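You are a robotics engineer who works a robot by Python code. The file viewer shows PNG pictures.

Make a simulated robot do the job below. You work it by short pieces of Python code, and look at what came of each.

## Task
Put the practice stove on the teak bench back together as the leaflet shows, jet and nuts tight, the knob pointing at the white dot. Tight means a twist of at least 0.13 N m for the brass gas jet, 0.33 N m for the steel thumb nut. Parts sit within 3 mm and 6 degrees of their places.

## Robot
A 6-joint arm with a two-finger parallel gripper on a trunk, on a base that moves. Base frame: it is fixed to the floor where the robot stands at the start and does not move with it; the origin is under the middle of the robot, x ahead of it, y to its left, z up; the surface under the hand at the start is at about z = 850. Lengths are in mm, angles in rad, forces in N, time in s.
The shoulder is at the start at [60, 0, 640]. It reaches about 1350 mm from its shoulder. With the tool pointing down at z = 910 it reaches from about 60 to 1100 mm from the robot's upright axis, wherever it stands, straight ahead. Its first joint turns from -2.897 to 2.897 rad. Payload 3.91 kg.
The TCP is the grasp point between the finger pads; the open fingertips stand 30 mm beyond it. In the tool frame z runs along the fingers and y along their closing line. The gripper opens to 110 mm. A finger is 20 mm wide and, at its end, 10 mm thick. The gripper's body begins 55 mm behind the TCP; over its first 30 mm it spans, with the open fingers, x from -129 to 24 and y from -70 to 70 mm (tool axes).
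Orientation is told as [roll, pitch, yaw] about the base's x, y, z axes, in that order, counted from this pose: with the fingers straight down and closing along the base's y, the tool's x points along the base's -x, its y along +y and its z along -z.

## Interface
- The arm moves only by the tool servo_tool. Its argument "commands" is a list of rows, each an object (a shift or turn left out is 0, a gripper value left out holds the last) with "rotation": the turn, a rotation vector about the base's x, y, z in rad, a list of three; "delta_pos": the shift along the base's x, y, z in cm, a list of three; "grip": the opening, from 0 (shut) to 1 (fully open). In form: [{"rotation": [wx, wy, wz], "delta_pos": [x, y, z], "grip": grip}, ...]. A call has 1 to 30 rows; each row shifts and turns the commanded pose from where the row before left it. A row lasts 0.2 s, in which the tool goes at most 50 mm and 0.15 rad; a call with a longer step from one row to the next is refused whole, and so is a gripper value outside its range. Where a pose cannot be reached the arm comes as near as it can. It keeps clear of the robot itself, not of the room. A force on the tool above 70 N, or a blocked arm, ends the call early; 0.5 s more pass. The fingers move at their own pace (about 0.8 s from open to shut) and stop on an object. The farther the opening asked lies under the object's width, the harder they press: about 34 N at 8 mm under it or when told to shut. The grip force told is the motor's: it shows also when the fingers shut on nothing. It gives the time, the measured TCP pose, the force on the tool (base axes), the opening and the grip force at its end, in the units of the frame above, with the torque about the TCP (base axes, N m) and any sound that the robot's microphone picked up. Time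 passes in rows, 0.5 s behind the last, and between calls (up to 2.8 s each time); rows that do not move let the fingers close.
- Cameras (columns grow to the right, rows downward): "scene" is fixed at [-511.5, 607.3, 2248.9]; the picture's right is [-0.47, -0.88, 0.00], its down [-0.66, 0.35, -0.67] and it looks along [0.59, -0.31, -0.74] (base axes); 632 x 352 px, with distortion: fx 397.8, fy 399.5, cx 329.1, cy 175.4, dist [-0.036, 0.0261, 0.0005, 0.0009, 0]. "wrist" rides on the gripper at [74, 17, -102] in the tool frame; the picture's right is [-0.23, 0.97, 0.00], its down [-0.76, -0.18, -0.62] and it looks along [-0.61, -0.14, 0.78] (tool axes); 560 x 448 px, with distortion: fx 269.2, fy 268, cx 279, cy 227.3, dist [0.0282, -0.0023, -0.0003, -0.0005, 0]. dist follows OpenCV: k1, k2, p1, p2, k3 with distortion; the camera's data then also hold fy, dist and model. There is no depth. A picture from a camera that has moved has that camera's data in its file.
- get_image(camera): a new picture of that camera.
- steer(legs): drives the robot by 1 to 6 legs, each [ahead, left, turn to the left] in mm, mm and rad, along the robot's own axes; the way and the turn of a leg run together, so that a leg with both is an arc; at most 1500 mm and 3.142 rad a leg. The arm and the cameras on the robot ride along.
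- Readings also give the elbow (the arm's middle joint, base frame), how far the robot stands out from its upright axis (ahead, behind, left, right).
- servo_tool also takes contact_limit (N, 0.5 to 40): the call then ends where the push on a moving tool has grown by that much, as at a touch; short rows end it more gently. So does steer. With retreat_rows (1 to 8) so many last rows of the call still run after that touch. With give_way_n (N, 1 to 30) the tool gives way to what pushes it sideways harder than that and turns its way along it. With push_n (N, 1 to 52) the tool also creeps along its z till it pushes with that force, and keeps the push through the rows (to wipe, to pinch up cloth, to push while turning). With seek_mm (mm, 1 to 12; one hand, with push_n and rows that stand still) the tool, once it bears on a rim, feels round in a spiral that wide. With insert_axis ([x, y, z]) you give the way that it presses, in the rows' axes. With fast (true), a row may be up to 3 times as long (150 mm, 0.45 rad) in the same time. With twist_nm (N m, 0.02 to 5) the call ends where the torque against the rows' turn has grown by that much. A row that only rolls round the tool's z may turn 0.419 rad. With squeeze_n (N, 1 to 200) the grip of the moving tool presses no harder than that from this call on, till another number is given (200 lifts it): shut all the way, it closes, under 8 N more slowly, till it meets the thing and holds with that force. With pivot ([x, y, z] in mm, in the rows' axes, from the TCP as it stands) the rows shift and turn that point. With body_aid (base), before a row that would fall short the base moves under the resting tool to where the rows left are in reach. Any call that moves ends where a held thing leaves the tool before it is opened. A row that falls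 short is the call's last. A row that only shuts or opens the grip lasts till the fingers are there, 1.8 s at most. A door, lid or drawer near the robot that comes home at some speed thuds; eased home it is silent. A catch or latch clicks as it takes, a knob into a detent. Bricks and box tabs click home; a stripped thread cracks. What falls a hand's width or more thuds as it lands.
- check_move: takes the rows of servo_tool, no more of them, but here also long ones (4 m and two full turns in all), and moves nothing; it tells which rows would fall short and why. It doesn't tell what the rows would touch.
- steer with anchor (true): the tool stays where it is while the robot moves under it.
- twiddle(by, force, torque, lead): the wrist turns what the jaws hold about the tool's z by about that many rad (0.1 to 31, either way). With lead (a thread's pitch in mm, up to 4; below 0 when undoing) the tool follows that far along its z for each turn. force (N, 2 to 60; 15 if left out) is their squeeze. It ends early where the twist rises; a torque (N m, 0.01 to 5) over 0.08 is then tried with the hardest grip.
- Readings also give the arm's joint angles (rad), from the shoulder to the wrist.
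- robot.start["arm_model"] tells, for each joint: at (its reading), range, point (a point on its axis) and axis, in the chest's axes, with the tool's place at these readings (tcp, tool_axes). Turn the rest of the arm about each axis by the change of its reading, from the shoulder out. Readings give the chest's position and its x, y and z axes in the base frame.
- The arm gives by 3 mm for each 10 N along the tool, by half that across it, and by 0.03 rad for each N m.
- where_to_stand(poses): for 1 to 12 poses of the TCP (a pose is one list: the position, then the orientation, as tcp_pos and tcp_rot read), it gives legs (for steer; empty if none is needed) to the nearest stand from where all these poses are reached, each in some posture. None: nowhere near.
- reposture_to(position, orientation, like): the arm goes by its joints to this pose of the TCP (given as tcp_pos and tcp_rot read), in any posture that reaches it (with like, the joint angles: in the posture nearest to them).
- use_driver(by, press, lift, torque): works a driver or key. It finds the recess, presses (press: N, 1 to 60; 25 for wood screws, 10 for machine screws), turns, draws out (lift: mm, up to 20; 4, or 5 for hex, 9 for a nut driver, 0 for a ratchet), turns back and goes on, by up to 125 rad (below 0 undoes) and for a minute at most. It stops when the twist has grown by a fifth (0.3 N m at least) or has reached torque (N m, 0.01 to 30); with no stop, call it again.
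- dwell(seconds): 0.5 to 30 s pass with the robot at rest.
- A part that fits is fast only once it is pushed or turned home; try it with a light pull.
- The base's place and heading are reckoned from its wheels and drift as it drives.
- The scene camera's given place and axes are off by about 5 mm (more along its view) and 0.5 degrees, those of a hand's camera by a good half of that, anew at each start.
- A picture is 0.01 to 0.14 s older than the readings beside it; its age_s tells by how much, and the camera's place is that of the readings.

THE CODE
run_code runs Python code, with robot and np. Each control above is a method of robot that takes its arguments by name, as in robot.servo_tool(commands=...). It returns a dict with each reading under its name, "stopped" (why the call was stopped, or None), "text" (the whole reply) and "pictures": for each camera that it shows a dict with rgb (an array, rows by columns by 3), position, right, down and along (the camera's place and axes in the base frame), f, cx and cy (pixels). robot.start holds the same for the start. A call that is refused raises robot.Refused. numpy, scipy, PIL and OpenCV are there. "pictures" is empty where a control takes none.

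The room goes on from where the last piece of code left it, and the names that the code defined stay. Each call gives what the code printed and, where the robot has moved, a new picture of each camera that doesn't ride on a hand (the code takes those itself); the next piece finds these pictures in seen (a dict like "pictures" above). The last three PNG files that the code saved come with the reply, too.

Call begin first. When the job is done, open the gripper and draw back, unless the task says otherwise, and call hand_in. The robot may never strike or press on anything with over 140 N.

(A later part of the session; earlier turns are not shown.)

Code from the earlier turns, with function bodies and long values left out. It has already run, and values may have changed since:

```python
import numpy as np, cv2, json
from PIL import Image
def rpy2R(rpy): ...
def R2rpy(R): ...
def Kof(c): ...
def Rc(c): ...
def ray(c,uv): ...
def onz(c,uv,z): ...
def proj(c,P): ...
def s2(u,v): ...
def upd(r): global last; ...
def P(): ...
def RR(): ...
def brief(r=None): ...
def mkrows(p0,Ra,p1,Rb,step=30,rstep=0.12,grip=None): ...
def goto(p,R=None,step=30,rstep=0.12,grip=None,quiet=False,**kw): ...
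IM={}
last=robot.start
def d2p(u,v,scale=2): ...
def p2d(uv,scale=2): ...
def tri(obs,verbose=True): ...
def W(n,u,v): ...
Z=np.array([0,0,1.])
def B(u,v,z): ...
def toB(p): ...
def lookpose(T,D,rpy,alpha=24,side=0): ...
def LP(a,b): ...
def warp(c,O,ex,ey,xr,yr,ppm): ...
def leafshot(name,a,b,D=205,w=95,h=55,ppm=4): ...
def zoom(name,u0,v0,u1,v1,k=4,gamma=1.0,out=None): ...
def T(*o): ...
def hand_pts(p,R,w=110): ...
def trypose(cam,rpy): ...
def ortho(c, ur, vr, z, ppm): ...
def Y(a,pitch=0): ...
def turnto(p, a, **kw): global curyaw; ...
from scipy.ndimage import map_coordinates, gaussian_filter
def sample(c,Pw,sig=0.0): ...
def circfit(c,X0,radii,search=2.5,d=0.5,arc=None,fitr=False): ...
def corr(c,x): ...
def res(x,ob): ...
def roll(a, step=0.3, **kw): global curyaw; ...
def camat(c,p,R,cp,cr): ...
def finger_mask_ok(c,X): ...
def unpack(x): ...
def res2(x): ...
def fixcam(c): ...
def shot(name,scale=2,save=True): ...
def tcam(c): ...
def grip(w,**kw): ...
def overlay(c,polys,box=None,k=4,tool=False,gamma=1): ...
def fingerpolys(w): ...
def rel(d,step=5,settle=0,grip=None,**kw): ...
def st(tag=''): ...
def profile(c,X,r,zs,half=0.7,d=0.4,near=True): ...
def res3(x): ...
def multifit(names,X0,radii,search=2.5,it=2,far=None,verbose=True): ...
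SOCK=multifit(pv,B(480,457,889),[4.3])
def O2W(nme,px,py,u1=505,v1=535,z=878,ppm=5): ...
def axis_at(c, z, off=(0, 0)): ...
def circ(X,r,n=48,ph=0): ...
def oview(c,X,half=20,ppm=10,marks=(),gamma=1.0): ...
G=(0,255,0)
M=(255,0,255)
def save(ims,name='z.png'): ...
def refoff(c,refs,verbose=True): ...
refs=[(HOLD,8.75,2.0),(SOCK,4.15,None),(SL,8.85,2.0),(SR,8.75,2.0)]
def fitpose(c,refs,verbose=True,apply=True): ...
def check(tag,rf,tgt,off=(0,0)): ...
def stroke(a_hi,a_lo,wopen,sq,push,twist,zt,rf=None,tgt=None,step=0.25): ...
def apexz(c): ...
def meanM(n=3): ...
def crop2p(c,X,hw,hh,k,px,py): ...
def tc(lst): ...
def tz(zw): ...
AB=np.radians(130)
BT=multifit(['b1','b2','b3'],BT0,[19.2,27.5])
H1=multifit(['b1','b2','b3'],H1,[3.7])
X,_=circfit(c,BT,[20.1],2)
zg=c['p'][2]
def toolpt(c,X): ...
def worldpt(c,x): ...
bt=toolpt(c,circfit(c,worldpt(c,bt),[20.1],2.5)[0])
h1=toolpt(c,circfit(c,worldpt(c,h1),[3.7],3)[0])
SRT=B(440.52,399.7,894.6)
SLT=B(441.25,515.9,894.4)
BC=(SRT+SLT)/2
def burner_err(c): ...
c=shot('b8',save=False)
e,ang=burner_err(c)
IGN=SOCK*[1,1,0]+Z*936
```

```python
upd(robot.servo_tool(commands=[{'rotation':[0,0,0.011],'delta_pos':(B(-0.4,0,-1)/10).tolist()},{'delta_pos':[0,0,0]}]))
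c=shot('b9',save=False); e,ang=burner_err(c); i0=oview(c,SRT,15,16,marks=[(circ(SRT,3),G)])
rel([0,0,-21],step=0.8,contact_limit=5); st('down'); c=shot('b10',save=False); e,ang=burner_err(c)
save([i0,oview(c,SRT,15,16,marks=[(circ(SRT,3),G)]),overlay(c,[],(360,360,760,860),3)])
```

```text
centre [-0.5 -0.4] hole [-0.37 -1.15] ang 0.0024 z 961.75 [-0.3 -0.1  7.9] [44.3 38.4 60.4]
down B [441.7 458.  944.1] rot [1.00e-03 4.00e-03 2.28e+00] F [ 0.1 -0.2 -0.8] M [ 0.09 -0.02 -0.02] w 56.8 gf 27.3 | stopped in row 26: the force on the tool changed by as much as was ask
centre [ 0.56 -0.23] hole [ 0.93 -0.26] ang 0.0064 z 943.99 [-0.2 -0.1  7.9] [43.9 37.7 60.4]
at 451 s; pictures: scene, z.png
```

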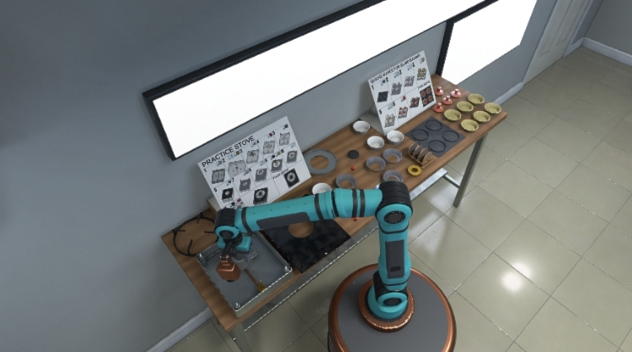

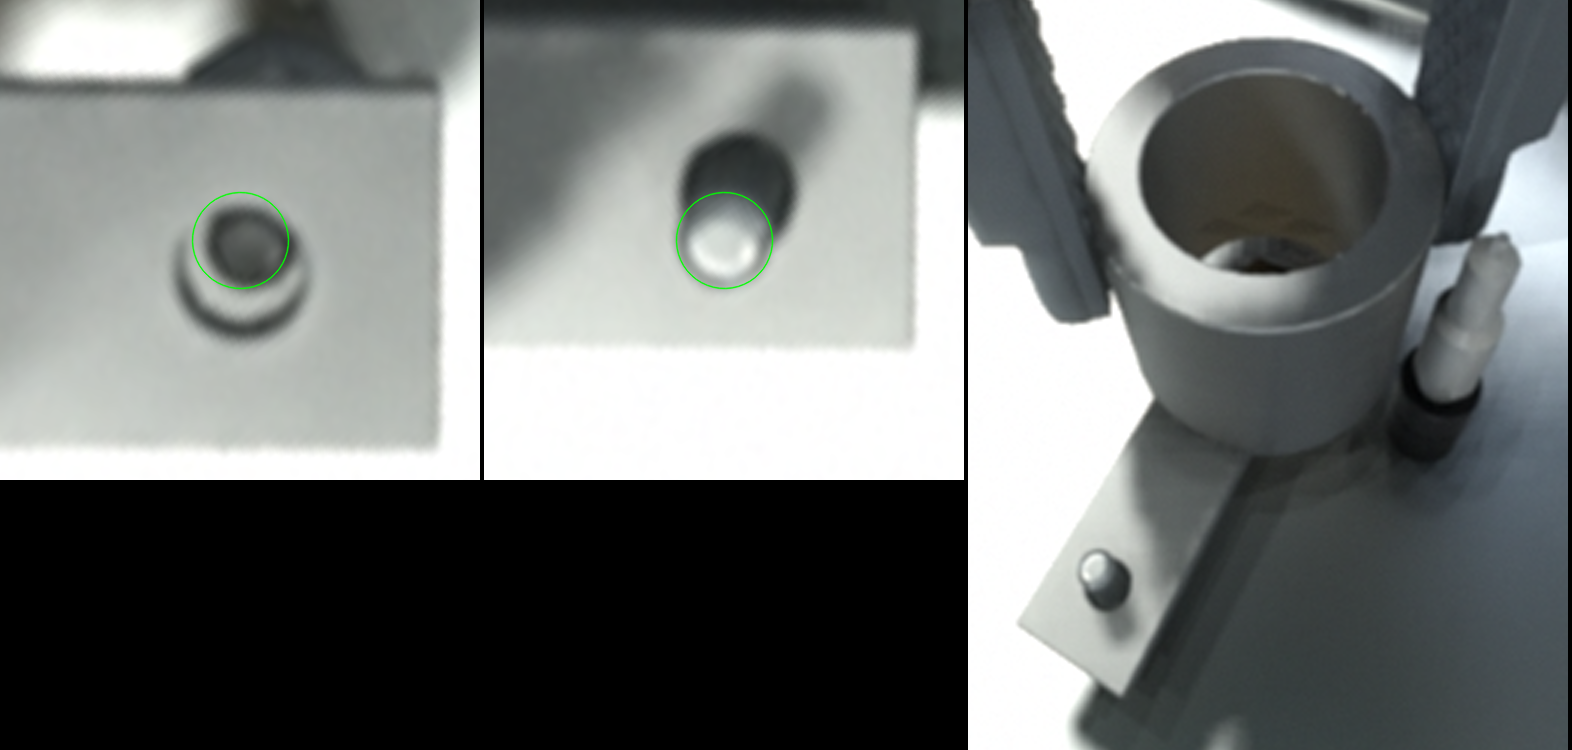

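```python
rel([0,0,-0.8],settle=1); st(); grip(68); rel([0,0,60],step=8); curyaw=2.275
turnto(B(440,457,1020),0,grip=1.0); shot('b11')
c=IM['b11']; save([ortho(c,(390,500),(370,545),883,6)])
```

```text
B [441.5 458.4 944.1] rot [-1.000e-03  6.000e-03  2.278e+00] F [ 1.1 -0.2  0.5] M [ 0.14 -0.01  0.  ] w 56.8 gf 26.9 |
at 460 s; pictures: scene, b11.png, z.png
```

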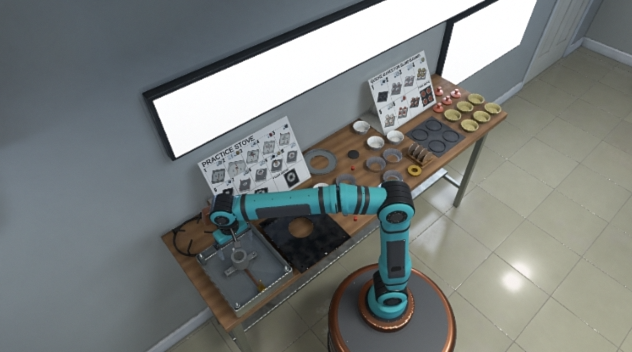

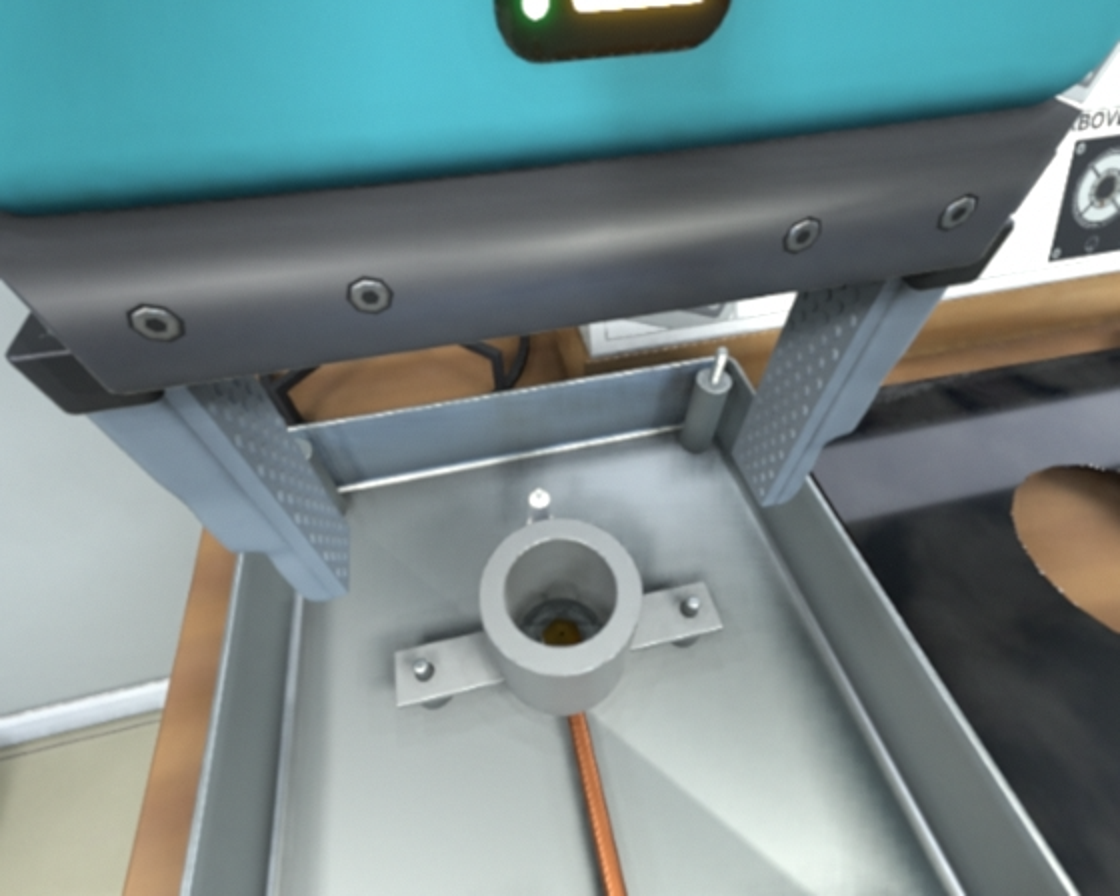

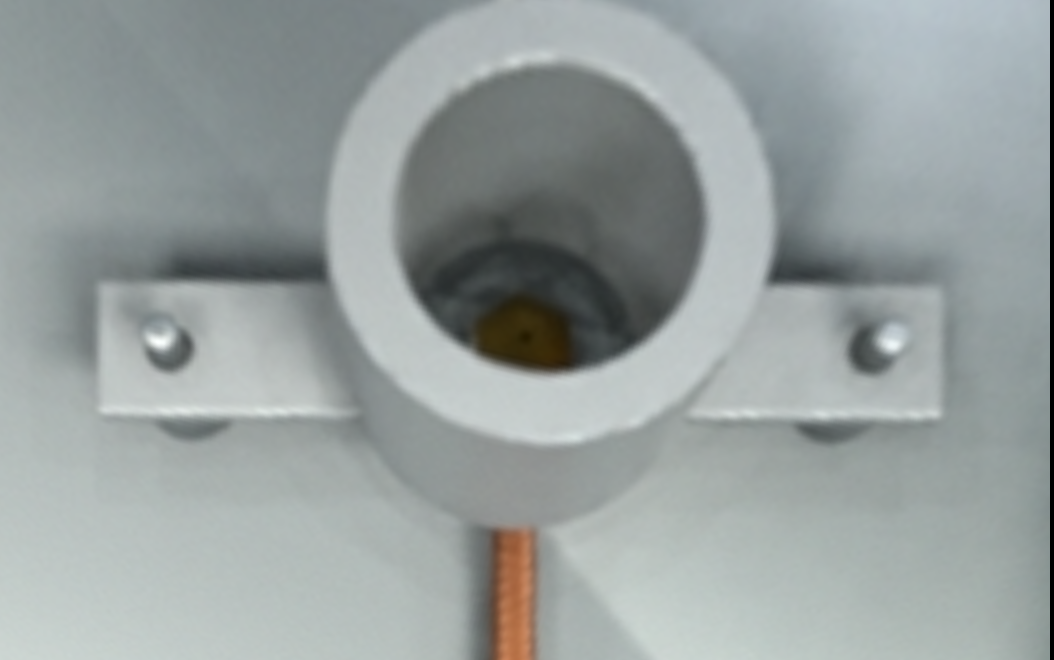

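```python
CAP1=multifit(['c1','c2','c3','c4','c7','c8','c9','j1','q1'],B(313,-31,865),[8],far=1.7)
CAP2=T(('b1',404,774),('g3',702,751),('g4',541,457),('o1',609,549)); CAP2=multifit(['b1','g3','g4'],CAP2,[8],far=1.7)
def hover(X,a,z,w):
    turnto(X*[1,1,0]+Z*1030,a,grip=w/110); goto(X*[1,1,0]+Z*z,Y(a),step=20,quiet=True); rel([0,0,0])
def measure(X0,r,far=None,search=3,name='m'):
    c=shot(name,save=False); arc=None
    if far: v=X0-c['position'];a0=np.arctan2(v[1],v[0]);arc=(a0-far,a0+far)
    X,sc=circfit(c,X0,r,search,arc=arc); return c,X,sc
def pick(X0,r,a,zg,w,sq,far=None,zh=None,lift=30,vr=None):
    zh=zh or zg+24; hover(X0,a,zh,w); vr=vr or r[-1]
    c,X,sc=measure(X0,r,far); e=axis_at(c,X0[2])-X; print('hover err',toB(e)[:2].round(2),'sc %.1f'%sc)
    ims=[oview(c,X,vr+8,200/(vr+8),marks=[(circ(X,r[-1]),M),(axis_at(c,X0[2]),G)])]
    rel(-e+Z*(zg+5-c['p'][2]),step=5,settle=1,contact_limit=4)
    c,X,sc=measure(X,r,far,2); e=axis_at(c,X0[2])-X; print('low err',toB(e)[:2].round(2),'sc %.1f'%sc)
    rel(-e*0.9+Z*(zg-c['p'][2]),step=2,settle=1,contact_limit=4); st('at')
    grip(0,squeeze_n=sq); c,X,sc=measure(X,r,far,2); x=toolpt(c,X); st('grip'); z0=c['p'][2]; print('in hand',x.round(2),'z',z0.round(2))
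    ims+=[oview(c,X,vr+8,200/(vr+8),marks=[(circ(X,r[-1]),M),(axis_at(c,X0[2]),G)])]
    rel([0,0,lift],step=6,settle=1); c=shot('m',save=False); X=worldpt(c,x); arc=None
    if far: v=X-c['position'];a0=np.arctan2(v[1],v[0]);arc=(a0-far,a0+far)
    X,sc=circfit(c,X,r,2,arc=arc); x=toolpt(c,X); st('lift'); print('in hand',x.round(2),'sc %.1f'%sc)
    ims+=[oview(c,X,vr+8,200/(vr+8),marks=[(circ(X,r[-1]),M),(axis_at(c,X[2]),G)])]
    save(ims); return x,z0
goto(B(400,250,1040),Y(0),quiet=True)
hover(CAP1,np.pi/2,910,28); c,X,sc=measure(CAP1,[8],1.7); print(toB(X),sc); save([oview(c,X,25,10,marks=[(circ(X,8),M),(circ(X*[1,1,0]+Z*850.2,8),M),(axis_at(c,X[2]),G)])])
```

```text
[312.77 -31.38 864.66] r [7.79 8.   8.13 8.12 7.97 7.79 8.11 7.93 7.87] [[0.1, -0.1], [-0.6, 0.1], [0.6, 0.1], [-0.1, 0.1], [-0.2, -0.6], [-0.2, 0.3], [0.5, 0.2], [-0.1, -0.2], [0.3, 0.2]]
[ 533.5 -225.2  863.5] [[-1.5, -1.0], [-0.4, -0.6], [-0.4, -0.5], [1.2, 1.0]]
[ 532.35 -225.52  863.89] r [7.88 7.84 7.73] [[-0.1, 0.2], [0.1, 0.4], [0.0, -0.6]]
[312.63949271 -32.06807613 864.66372577] 6.422177341118205
at 468 s; pictures: scene, z.png
```

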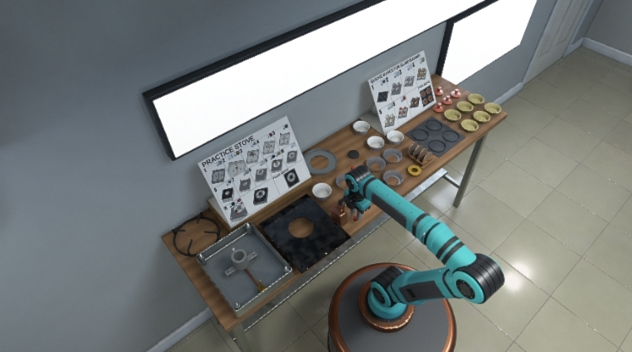

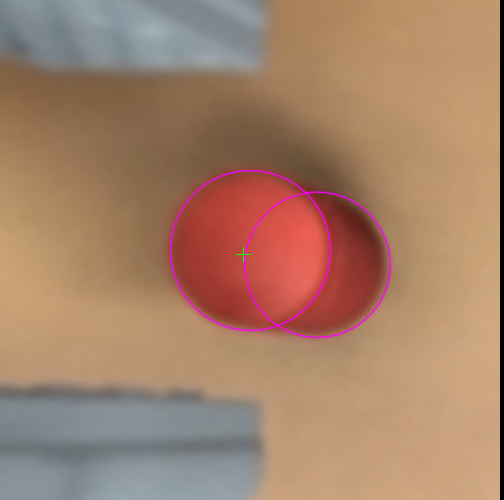

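```python
def hover(X,a,z,w):
    if np.linalg.norm((P()-X)[:2])>8 or abs(a-curyaw)>0.05: turnto(X*[1,1,0]+Z*1030,a,grip=w/110)
    goto(X*[1,1,0]+Z*z,Y(a),step=20,quiet=True,grip=w/110); rel([0,0,0])
xc,z0=pick(CAP1,[8],np.pi/2,883,28,18,far=1.7,zh=905)
i1=np.array(Image.open('z.png'))
BTOP=multifit(['b11'],BC*[1,1,0]+Z*935.4,[20.1]) if False else None
rel([0,0,130],step=30); turnto(SRT*[1,1,0]+Z*1040,np.pi/2); goto(SRT*[1,1,0]+Z*950,Y(np.pi/2),step=15,quiet=True); rel([0,0,0]); st()
c=shot('k1'); save([oview(c,SRT,15,16,marks=[(circ(SRT,2.6),M),(axis_at(c,SRT[2],xc[:2]),G)])],'z2.png')
```

```text
hover err [-0.17  1.64] sc 5.9
low err [-0.93  0.28] sc 5.3
at B [314.3 -31.  883.2] rot [-5.000e-03  1.000e-03  1.567e+00] F [ 0.2 -0.8 -0.3] M [-0.03 -0.01 -0.01] w 27.7 gf 0.1 | 
grip B [314.7 -31.3 883. ] rot [-5.000e-03  1.000e-03  1.567e+00] F [ 1.3 -0.   0.4] M [ 0.02 -0.01  0.  ] w 15.5 gf 18.5 | 
in hand [-0.27 -0.3  18.78] z 883.45
lift B [313.5 -31.7 914.1] rot [-0.007  0.     1.569] F [-0.2  0.4  0.3] M [-0.02  0.    0.  ] w 15.5 gf 18.9 | 
in hand [-0.26 -0.27 18.78] sc 9.2
 B [439.3 400.6 951.2] rot [0.003 0.002 1.568] F [ 0.  -0.8  0.1] M [ 0.02 -0.    0.03] w 15.5 gf 18.5 |
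at 481 s; pictures: scene, z.png, k1.png, z2.png
```

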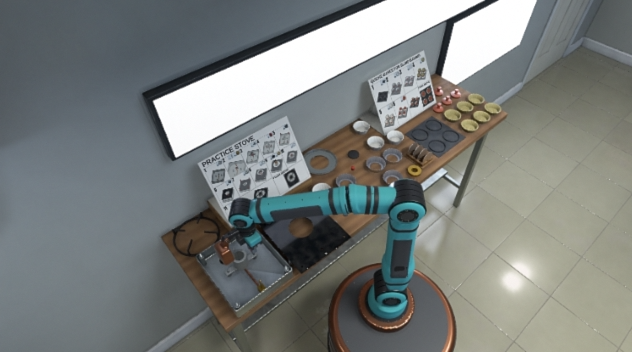

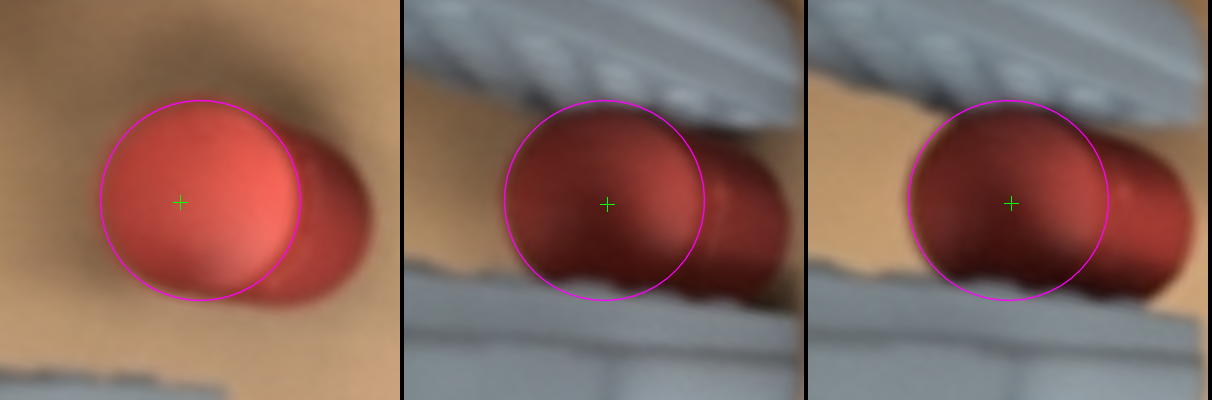

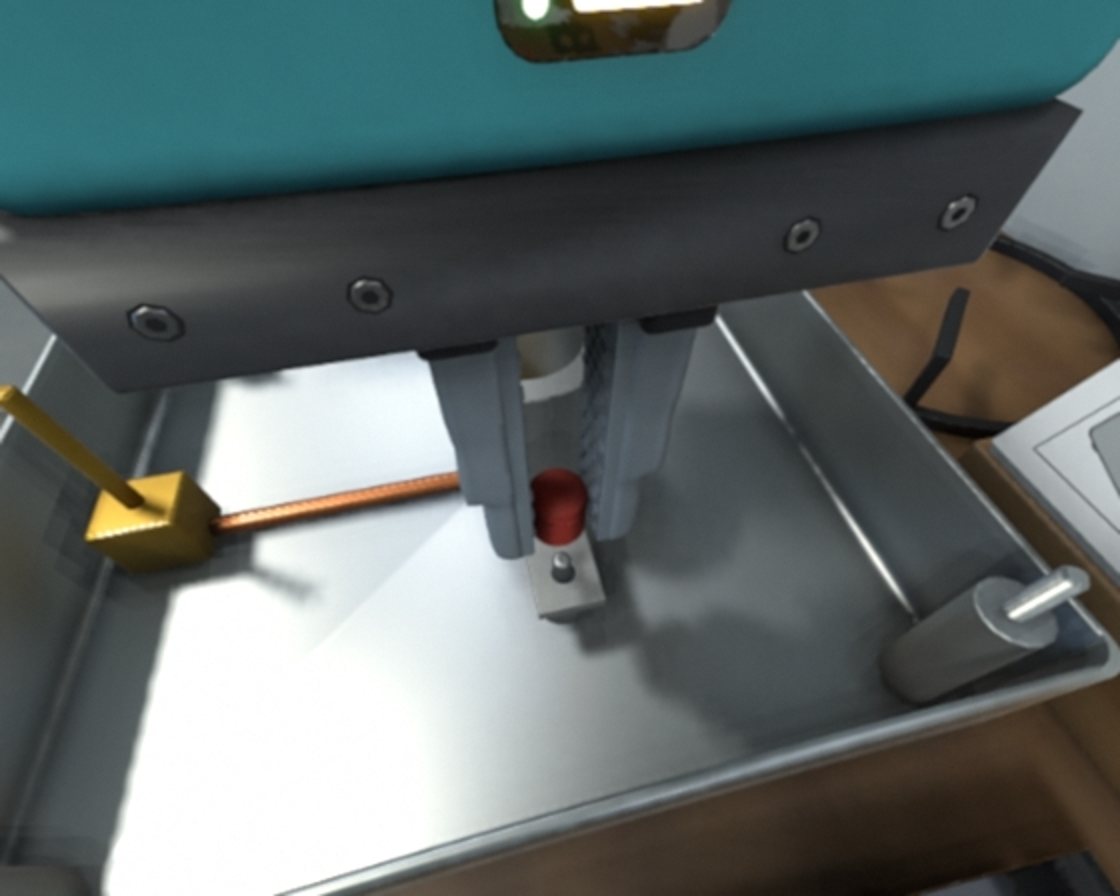

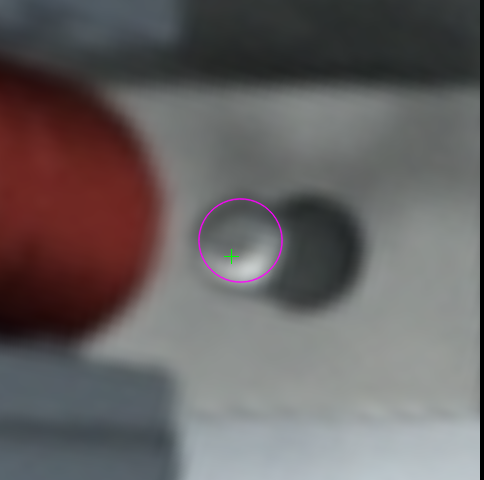

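```python
def tshift(cr_,cn,X,hu,hv,search=3,ppm=8):
    b=toB(X)
    a=ortho(cr_,(b[0]-hu,b[0]+hu),(b[1]-hv,b[1]+hv),b[2],ppm).astype(np.float32).mean(-1)
    n_=ortho(cn,(b[0]-hu-search,b[0]+hu+search),(b[1]-hv-search,b[1]+hv+search),b[2],ppm).astype(np.float32).mean(-1)
    def gm(i): i=gaussian_filter(i,3); return np.hypot(*np.gradient(i)).astype(np.float32)**0.7
    m=cv2.matchTemplate(gm(n_),gm(a),cv2.TM_CCOEFF_NORMED); y,x=np.unravel_index(np.argmax(m),m.shape)
    return B(-(y-search*ppm)/ppm,-(x-search*ppm)/ppm,0),m.max()
cref=c; ST=SRT+B(-0.2,0.1,0); PX=B(440.5,388,883.3)
def track(cref,PX,hu,hv,tgt,off,tag=''):
    c=shot('m',save=False); d,sc=tshift(cref,c,PX,hu,hv); e=axis_at(c,tgt[2],off)-(tgt+d); print('  ',tag,'err',toB(e)[:2].round(2),'match %.2f'%sc,'z %.1f'%c['p'][2]); return c,e
e=axis_at(c,SRT[2],xc[:2])-ST
rel(-e+Z*-12,step=4,settle=1); c,e=track(cref,PX,15,5,ST,xc[:2])
rel(-e*0.8+Z*(931-c['p'][2]),step=3,settle=1); c,e=track(cref,PX,15,5,ST,xc[:2])
rel(-e*0.6+Z*-1,settle=0); rel([0,0,-16],step=0.7,contact_limit=4); st('down'); c,e=track(cref,PX,15,5,ST,xc[:2])
save([overlay(c,[],(440,420,680,660),6)])
```

```text
err [-0.09  0.85] match 0.90 z 937.7
    err [ 0.16 -0.71] match 0.81 z 932.0
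down B [440.7 399.  919.1] rot [0.005 0.002 1.568] F [-0.8 -0.2  1.8] M [ 0.01 -0.02  0.  ] w 15.5 gf 18.6 | stopped in row 21: the force on the tool changed by as much as was ask
    err [0.23 1.34] match 0.62 z 919.1
at 489 s; pictures: scene, z.png
```

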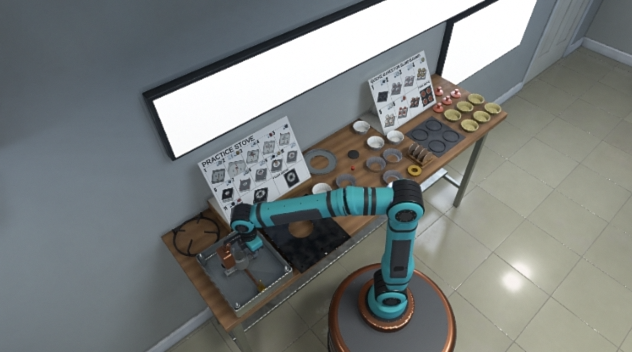

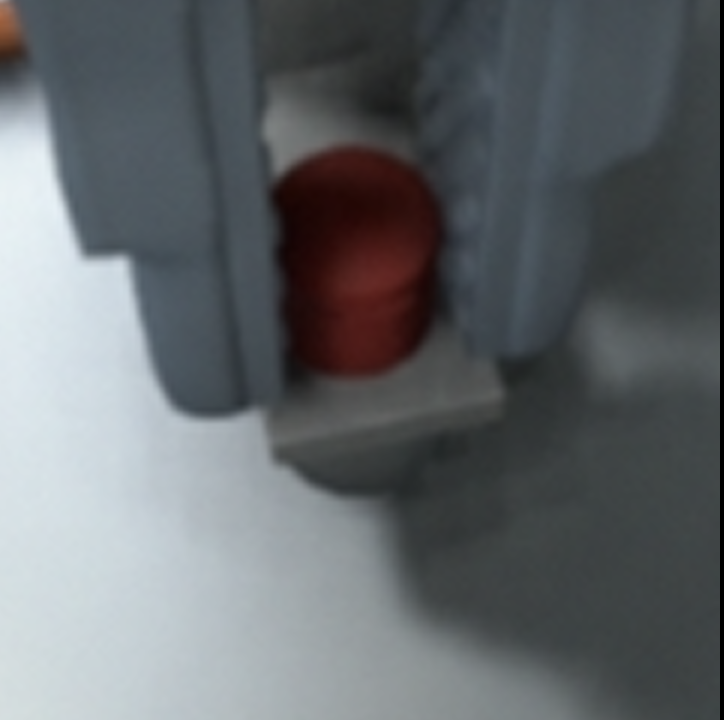

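```python
def pushhome(fs,rows=8):
    for f in fs:
        upd(robot.servo_tool(commands=[{'delta_pos':[0,0,0]}]*rows,push_n=f)); st('push %g'%f)
        if 'heard' in last['text'] or last['stopped']: return True
    return False
grip(0,squeeze_n=28)
pushhome((6,10,14)); c=shot('m',save=False); print(c['p'][2]); i0=overlay(c,[circ(xc,8)],(440,420,680,660),6,True)
save([i0])
```

```text
push 6 B [440.6 398.5 919.2] rot [-0.003 -0.002  1.567] F [ 1.4 -2.4  6.7] M [-0.05 -0.06 -0.02] w 14.9 gf 34.1 |  heard: snap
918.45284009057
at 491 s; pictures: scene, z.png
```

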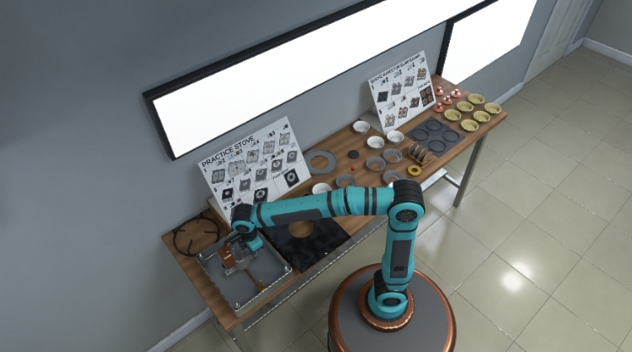

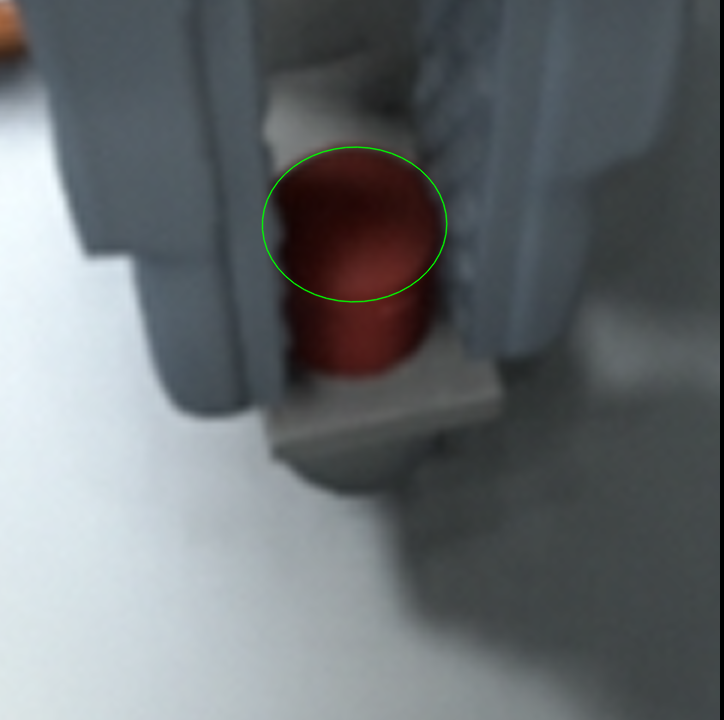

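```python
rel([0,0,2],settle=1); grip(28); rel([0,0,110],step=15)
goto(B(430,100,1040),Y(0),quiet=True); curyaw=0
xc,z0=pick(CAP2*[1,1,0]+Z*864.5,[8],-np.pi/2,883,28,18,far=1.7,zh=905)
rel([0,0,130],step=30); turnto(B(430,100,1045),-np.pi/2); turnto(SLT*[1,1,0]+Z*1040,-np.pi/2); goto(SLT*[1,1,0]+Z*951,Y(-np.pi/2),step=15,quiet=True); rel([0,0,0]); st()
c=shot('k1'); save([oview(c,SLT,15,16,marks=[(circ(SLT,2.6),M),(axis_at(c,SLT[2],xc[:2]),G)])],'z2.png')
```

```text
hover err [-0.76 -1.99] sc 8.6
low err [ 0.33 -0.39] sc 8.2
at B [ 532.6 -224.4  882.3] rot [ 0.    -0.004 -1.57 ] F [ 0.7 -0.8 -0.1] M [-0.03  0.02  0.01] w 28.0 gf 0.1 | 
grip B [ 532.3 -224.4  882.7] rot [-0.002 -0.002 -1.567] F [ 0.1 -1.5 -0.6] M [-0.02  0.01 -0.01] w 15.5 gf 16.9 | 
in hand [-1.12 -0.22 18.68] z 883.17
lift B [ 532.2 -224.3  914.3] rot [-0.002 -0.002 -1.567] F [ 0.1 -0.2 -0.7] M [-0.01  0.   -0.02] w 15.4 gf 17.0 | 
in hand [-1.12 -0.23 18.68] sc 7.9
 B [441.3 514.7 951.4] rot [ 1.000e-03  4.000e-03 -1.571e+00] F [-0.2  0.  -0.4] M [ 0.    0.   -0.01] w 15.4 gf 17.2 |
at 518 s; pictures: scene, z.png, k1.png, z2.png
```

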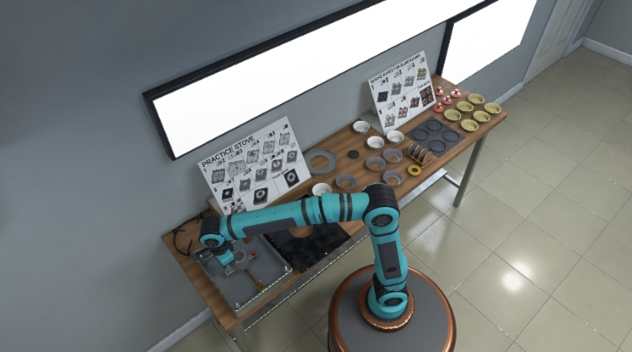

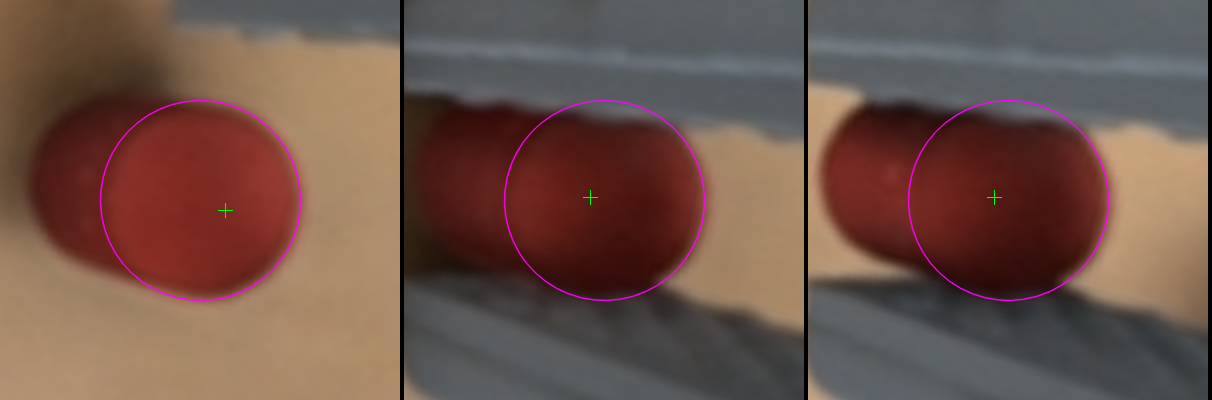

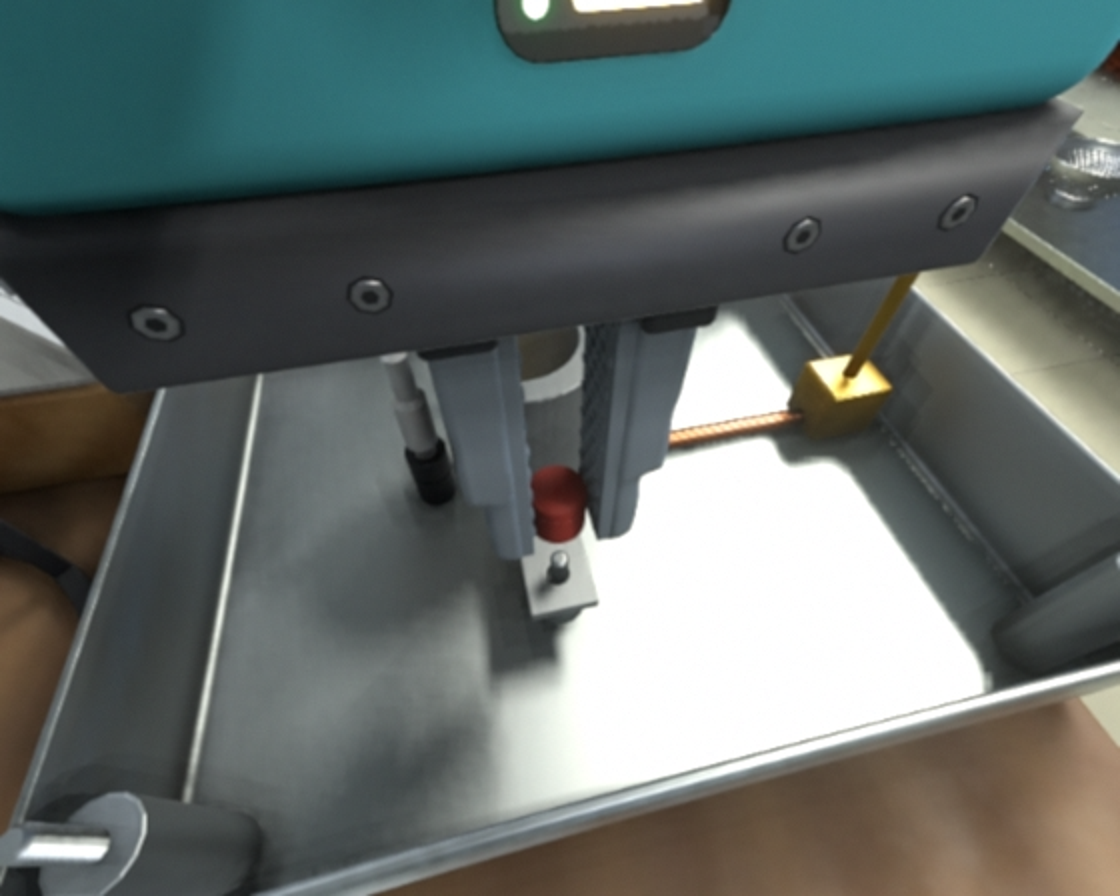

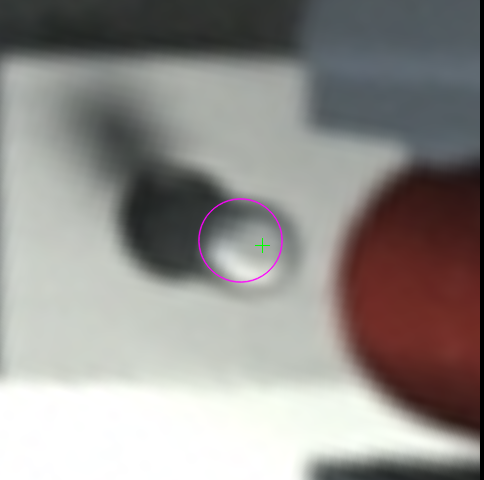

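```python
cref=c; ST=SLT+B(-0.45,-0.6,0); PX=B(441.3,527.5,883.3)
e=axis_at(c,SLT[2],xc[:2])-ST
rel(-e+Z*-12,step=4,settle=1); c,e=track(cref,PX,15,5,ST,xc[:2])
rel(-e*0.7+Z*(931-c['p'][2]),step=3,settle=1); c,e=track(cref,PX,15,5,ST,xc[:2])
rel(-e*0.5+Z*-1,settle=0); rel([0,0,-16],step=0.7,contact_limit=4); st('down'); c=shot('m',save=False); print(c['p'][2])
if c['p'][2]<923:
    grip(0,squeeze_n=26); pushhome((6,10,14)); c=shot('m',save=False); print(c['p'][2])
save([overlay(c,[circ(xc,8)],(440,420,680,660),6,True)])
```

```text
err [ 0.86 -0.32] match 0.88 z 938.6
    err [ 0.46 -0.9 ] match 0.70 z 931.1
down B [441.4 516.8 917.3] rot [ 1.000e-03  4.000e-03 -1.571e+00] F [-1.8 -0.1  1.4] M [ 0.    0.02 -0.02] w 15.4 gf 16.7 | stopped in row 23: the force on the tool changed by as much as was ask
916.8913337840175
push 6 B [441.3 516.8 917.3] rot [-1.000e-03  3.000e-03 -1.571e+00] F [-0.5 -0.6  6.3] M [-0.08  0.01 -0.01] w 15.0 gf 34.3 | 
push 10 B [441.3 516.8 917.3] rot [-1.000e-03  3.000e-03 -1.571e+00] F [-2.  -0.   9.3] M [-0.03  0.06  0.01] w 15.0 gf 34.0 |  heard: snap
916.9028053119439
at 530 s; pictures: scene, z.png
```

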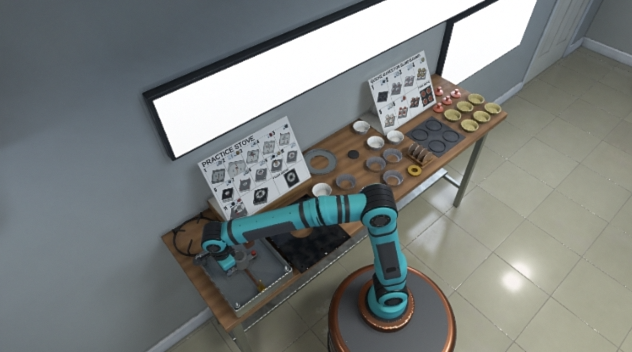

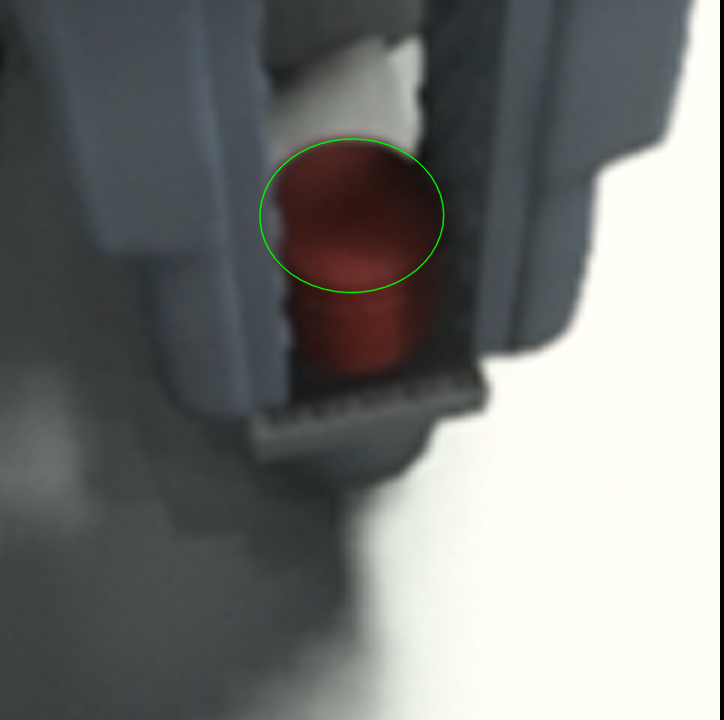

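```python
rel([0,0,3],settle=1); grip(28); rel([0,0,110],step=15); turnto(B(400,457,1030),0,grip=1.0)
goto(B(365,457,985),Y(0,-0.45),quiet=True); upd(robot.dwell(seconds=0.5)); c=shot('e0',save=False)
ims=[]
for X in (SLT,SRT):
    uv=p2d(proj(c,X)).astype(int); ims.append(overlay(c,[],(uv[0]-50,uv[1]-40,uv[0]+50,uv[1]+60),10))
save(ims,'z2.png')
POST={'FL':B(294,564,916),'FR':B(291.4,351,916),'BL':B(545,563.4,916),'BR':B(542,350.7,916)}
views={'FR':[(0,300,351),(1.57,300,351),(-1.57,300,351)],'FL':[(-1.57,300,564),(0,300,564),(1.57,300,564)],'BL':[(1.57,535,564),(-1.57,535,564),(-0.8,490,600)],'BR':[(-1.57,520,351),(0,450,351),(1.57,520,351)]}
pims={}
for k,vs in views.items():
    pims[k]=[]
    for i,(a,u_,v_) in enumerate(vs):
        turnto(B(440 if (k[0]=='B' and a!=curyaw) else u_,v_,1010),a); turnto(B(u_,v_,1000),a); upd(robot.dwell(seconds=0.5)); shot(f'P{k}{i}',save=False); pims[k].append(f'P{k}{i}')
        if k[0]=='B': turnto(B(440,v_,1010),a)
Image.fromarray(np.vstack([np.hstack([oview(IM[n_],POST[k]+Z*8,24,7) for n_ in pims[k]]) for k in views])).save('z.png')
```

```text
at 596 s; pictures: scene, z2.png, z.png
```

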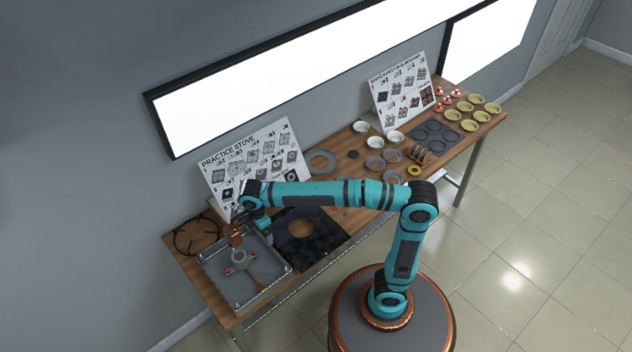

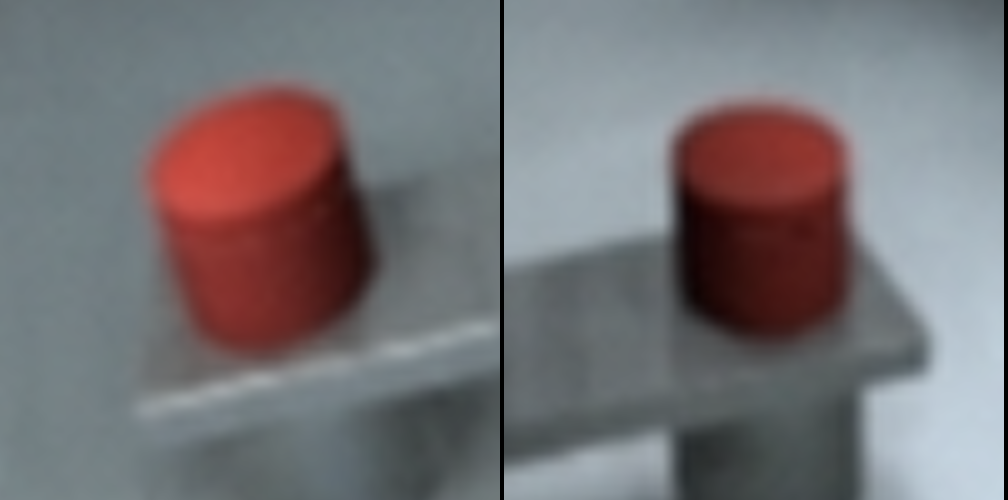

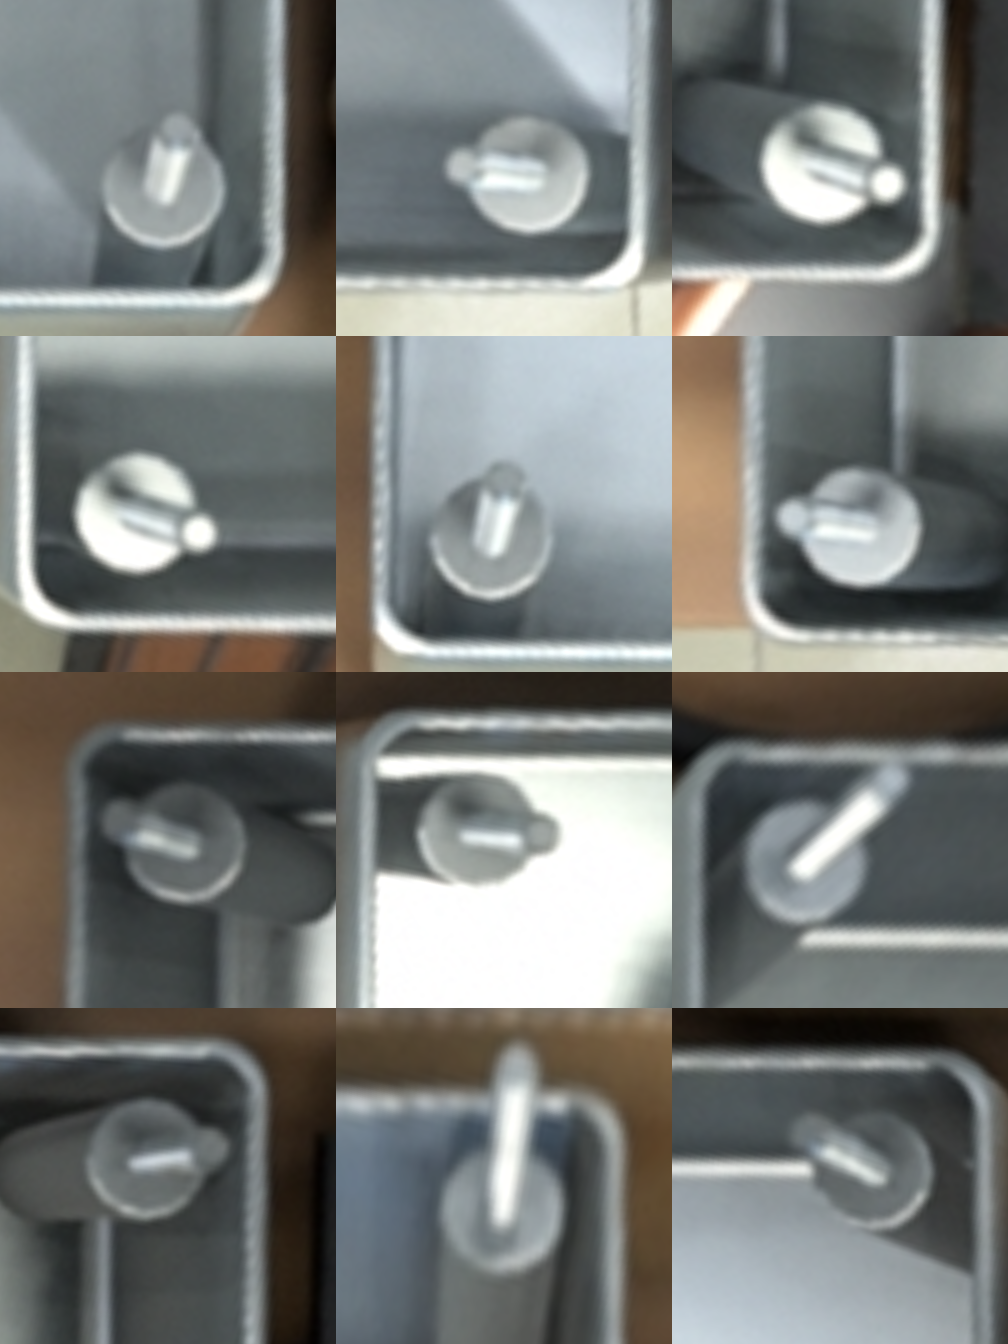

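```python
tips={'FR':[(176,129),(463,165),(886,183)],'FL':[(199,532),(505,478),(793,517)],'BL':[(120,818),(541,832),(889,777)],'BR':[(210,1145),(517,1058),(808,1133)]}
TIP={}
for j,k in enumerate(views):
    b=toB(POST[k]+Z*8)
    TIP[k]=tri([O2W(pims[k][i],px-336*i,py-336*j,b[0]+24,b[1]+24,b[2],7) for i,(px,py) in enumerate(tips[k])],False); print(k,'tip',toB(TIP[k]).round(2))
for k in views: POST[k]=multifit(pims[k],TIP[k]*[1,1,0]+Z*916,[8.9])
for a,b in(('FL','FR'),('BL','BR'),('BL','FL'),('BR','FR')): print(a,b,toB(POST[a]-POST[b]).round(2),toB(TIP[a]-TIP[b]).round(2))
turnto(B(440,351,1040),0); goto(B(420,200,1060),Y(0,0.12),quiet=True); upd(robot.dwell(seconds=0.5)); shot('T0')
goto(B(300,200,1060),Y(0,0.12),quiet=True); upd(robot.dwell(seconds=0.5)); shot('T1')
```

```text
FR tip [291.3  350.82 937.48]
FL tip [291.86 565.05 936.77]
BL tip [546.31 564.22 936.99]
BR tip [545.51 350.03 936.19]
[291.1  350.78 916.84] r [9.12 8.7  8.79] [[0.4, 0.3], [-0.4, -0.3], [0.0, -0.0]]
[291.63 565.08 915.09] r [8.79 9.04 8.88] [[-0.0, 0.2], [0.6, 0.0], [-0.5, -0.3]]
[546.01 564.2  915.95] r [8.94 8.73 8.91] [[-0.4, 0.1], [0.4, -0.1], [-0.0, 0.0]]
[545.04 349.9  914.78] r [9.03 9.23 8.74] [[-0.1, 0.1], [0.4, 0.2], [-0.2, -0.3]]
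FL FR [  0.53 214.3   -1.75] [  0.56 214.23  -0.71]
BL BR [  0.97 214.31   1.17] [  0.81 214.2    0.79]
BL FL [254.38  -0.87   0.86] [ 2.5445e+02 -8.3000e-01  2.2000e-01]
BR FR [253.94  -0.88  -2.06] [254.21  -0.79  -1.28]
at 604 s; pictures: scene, T0.png, T1.png
```

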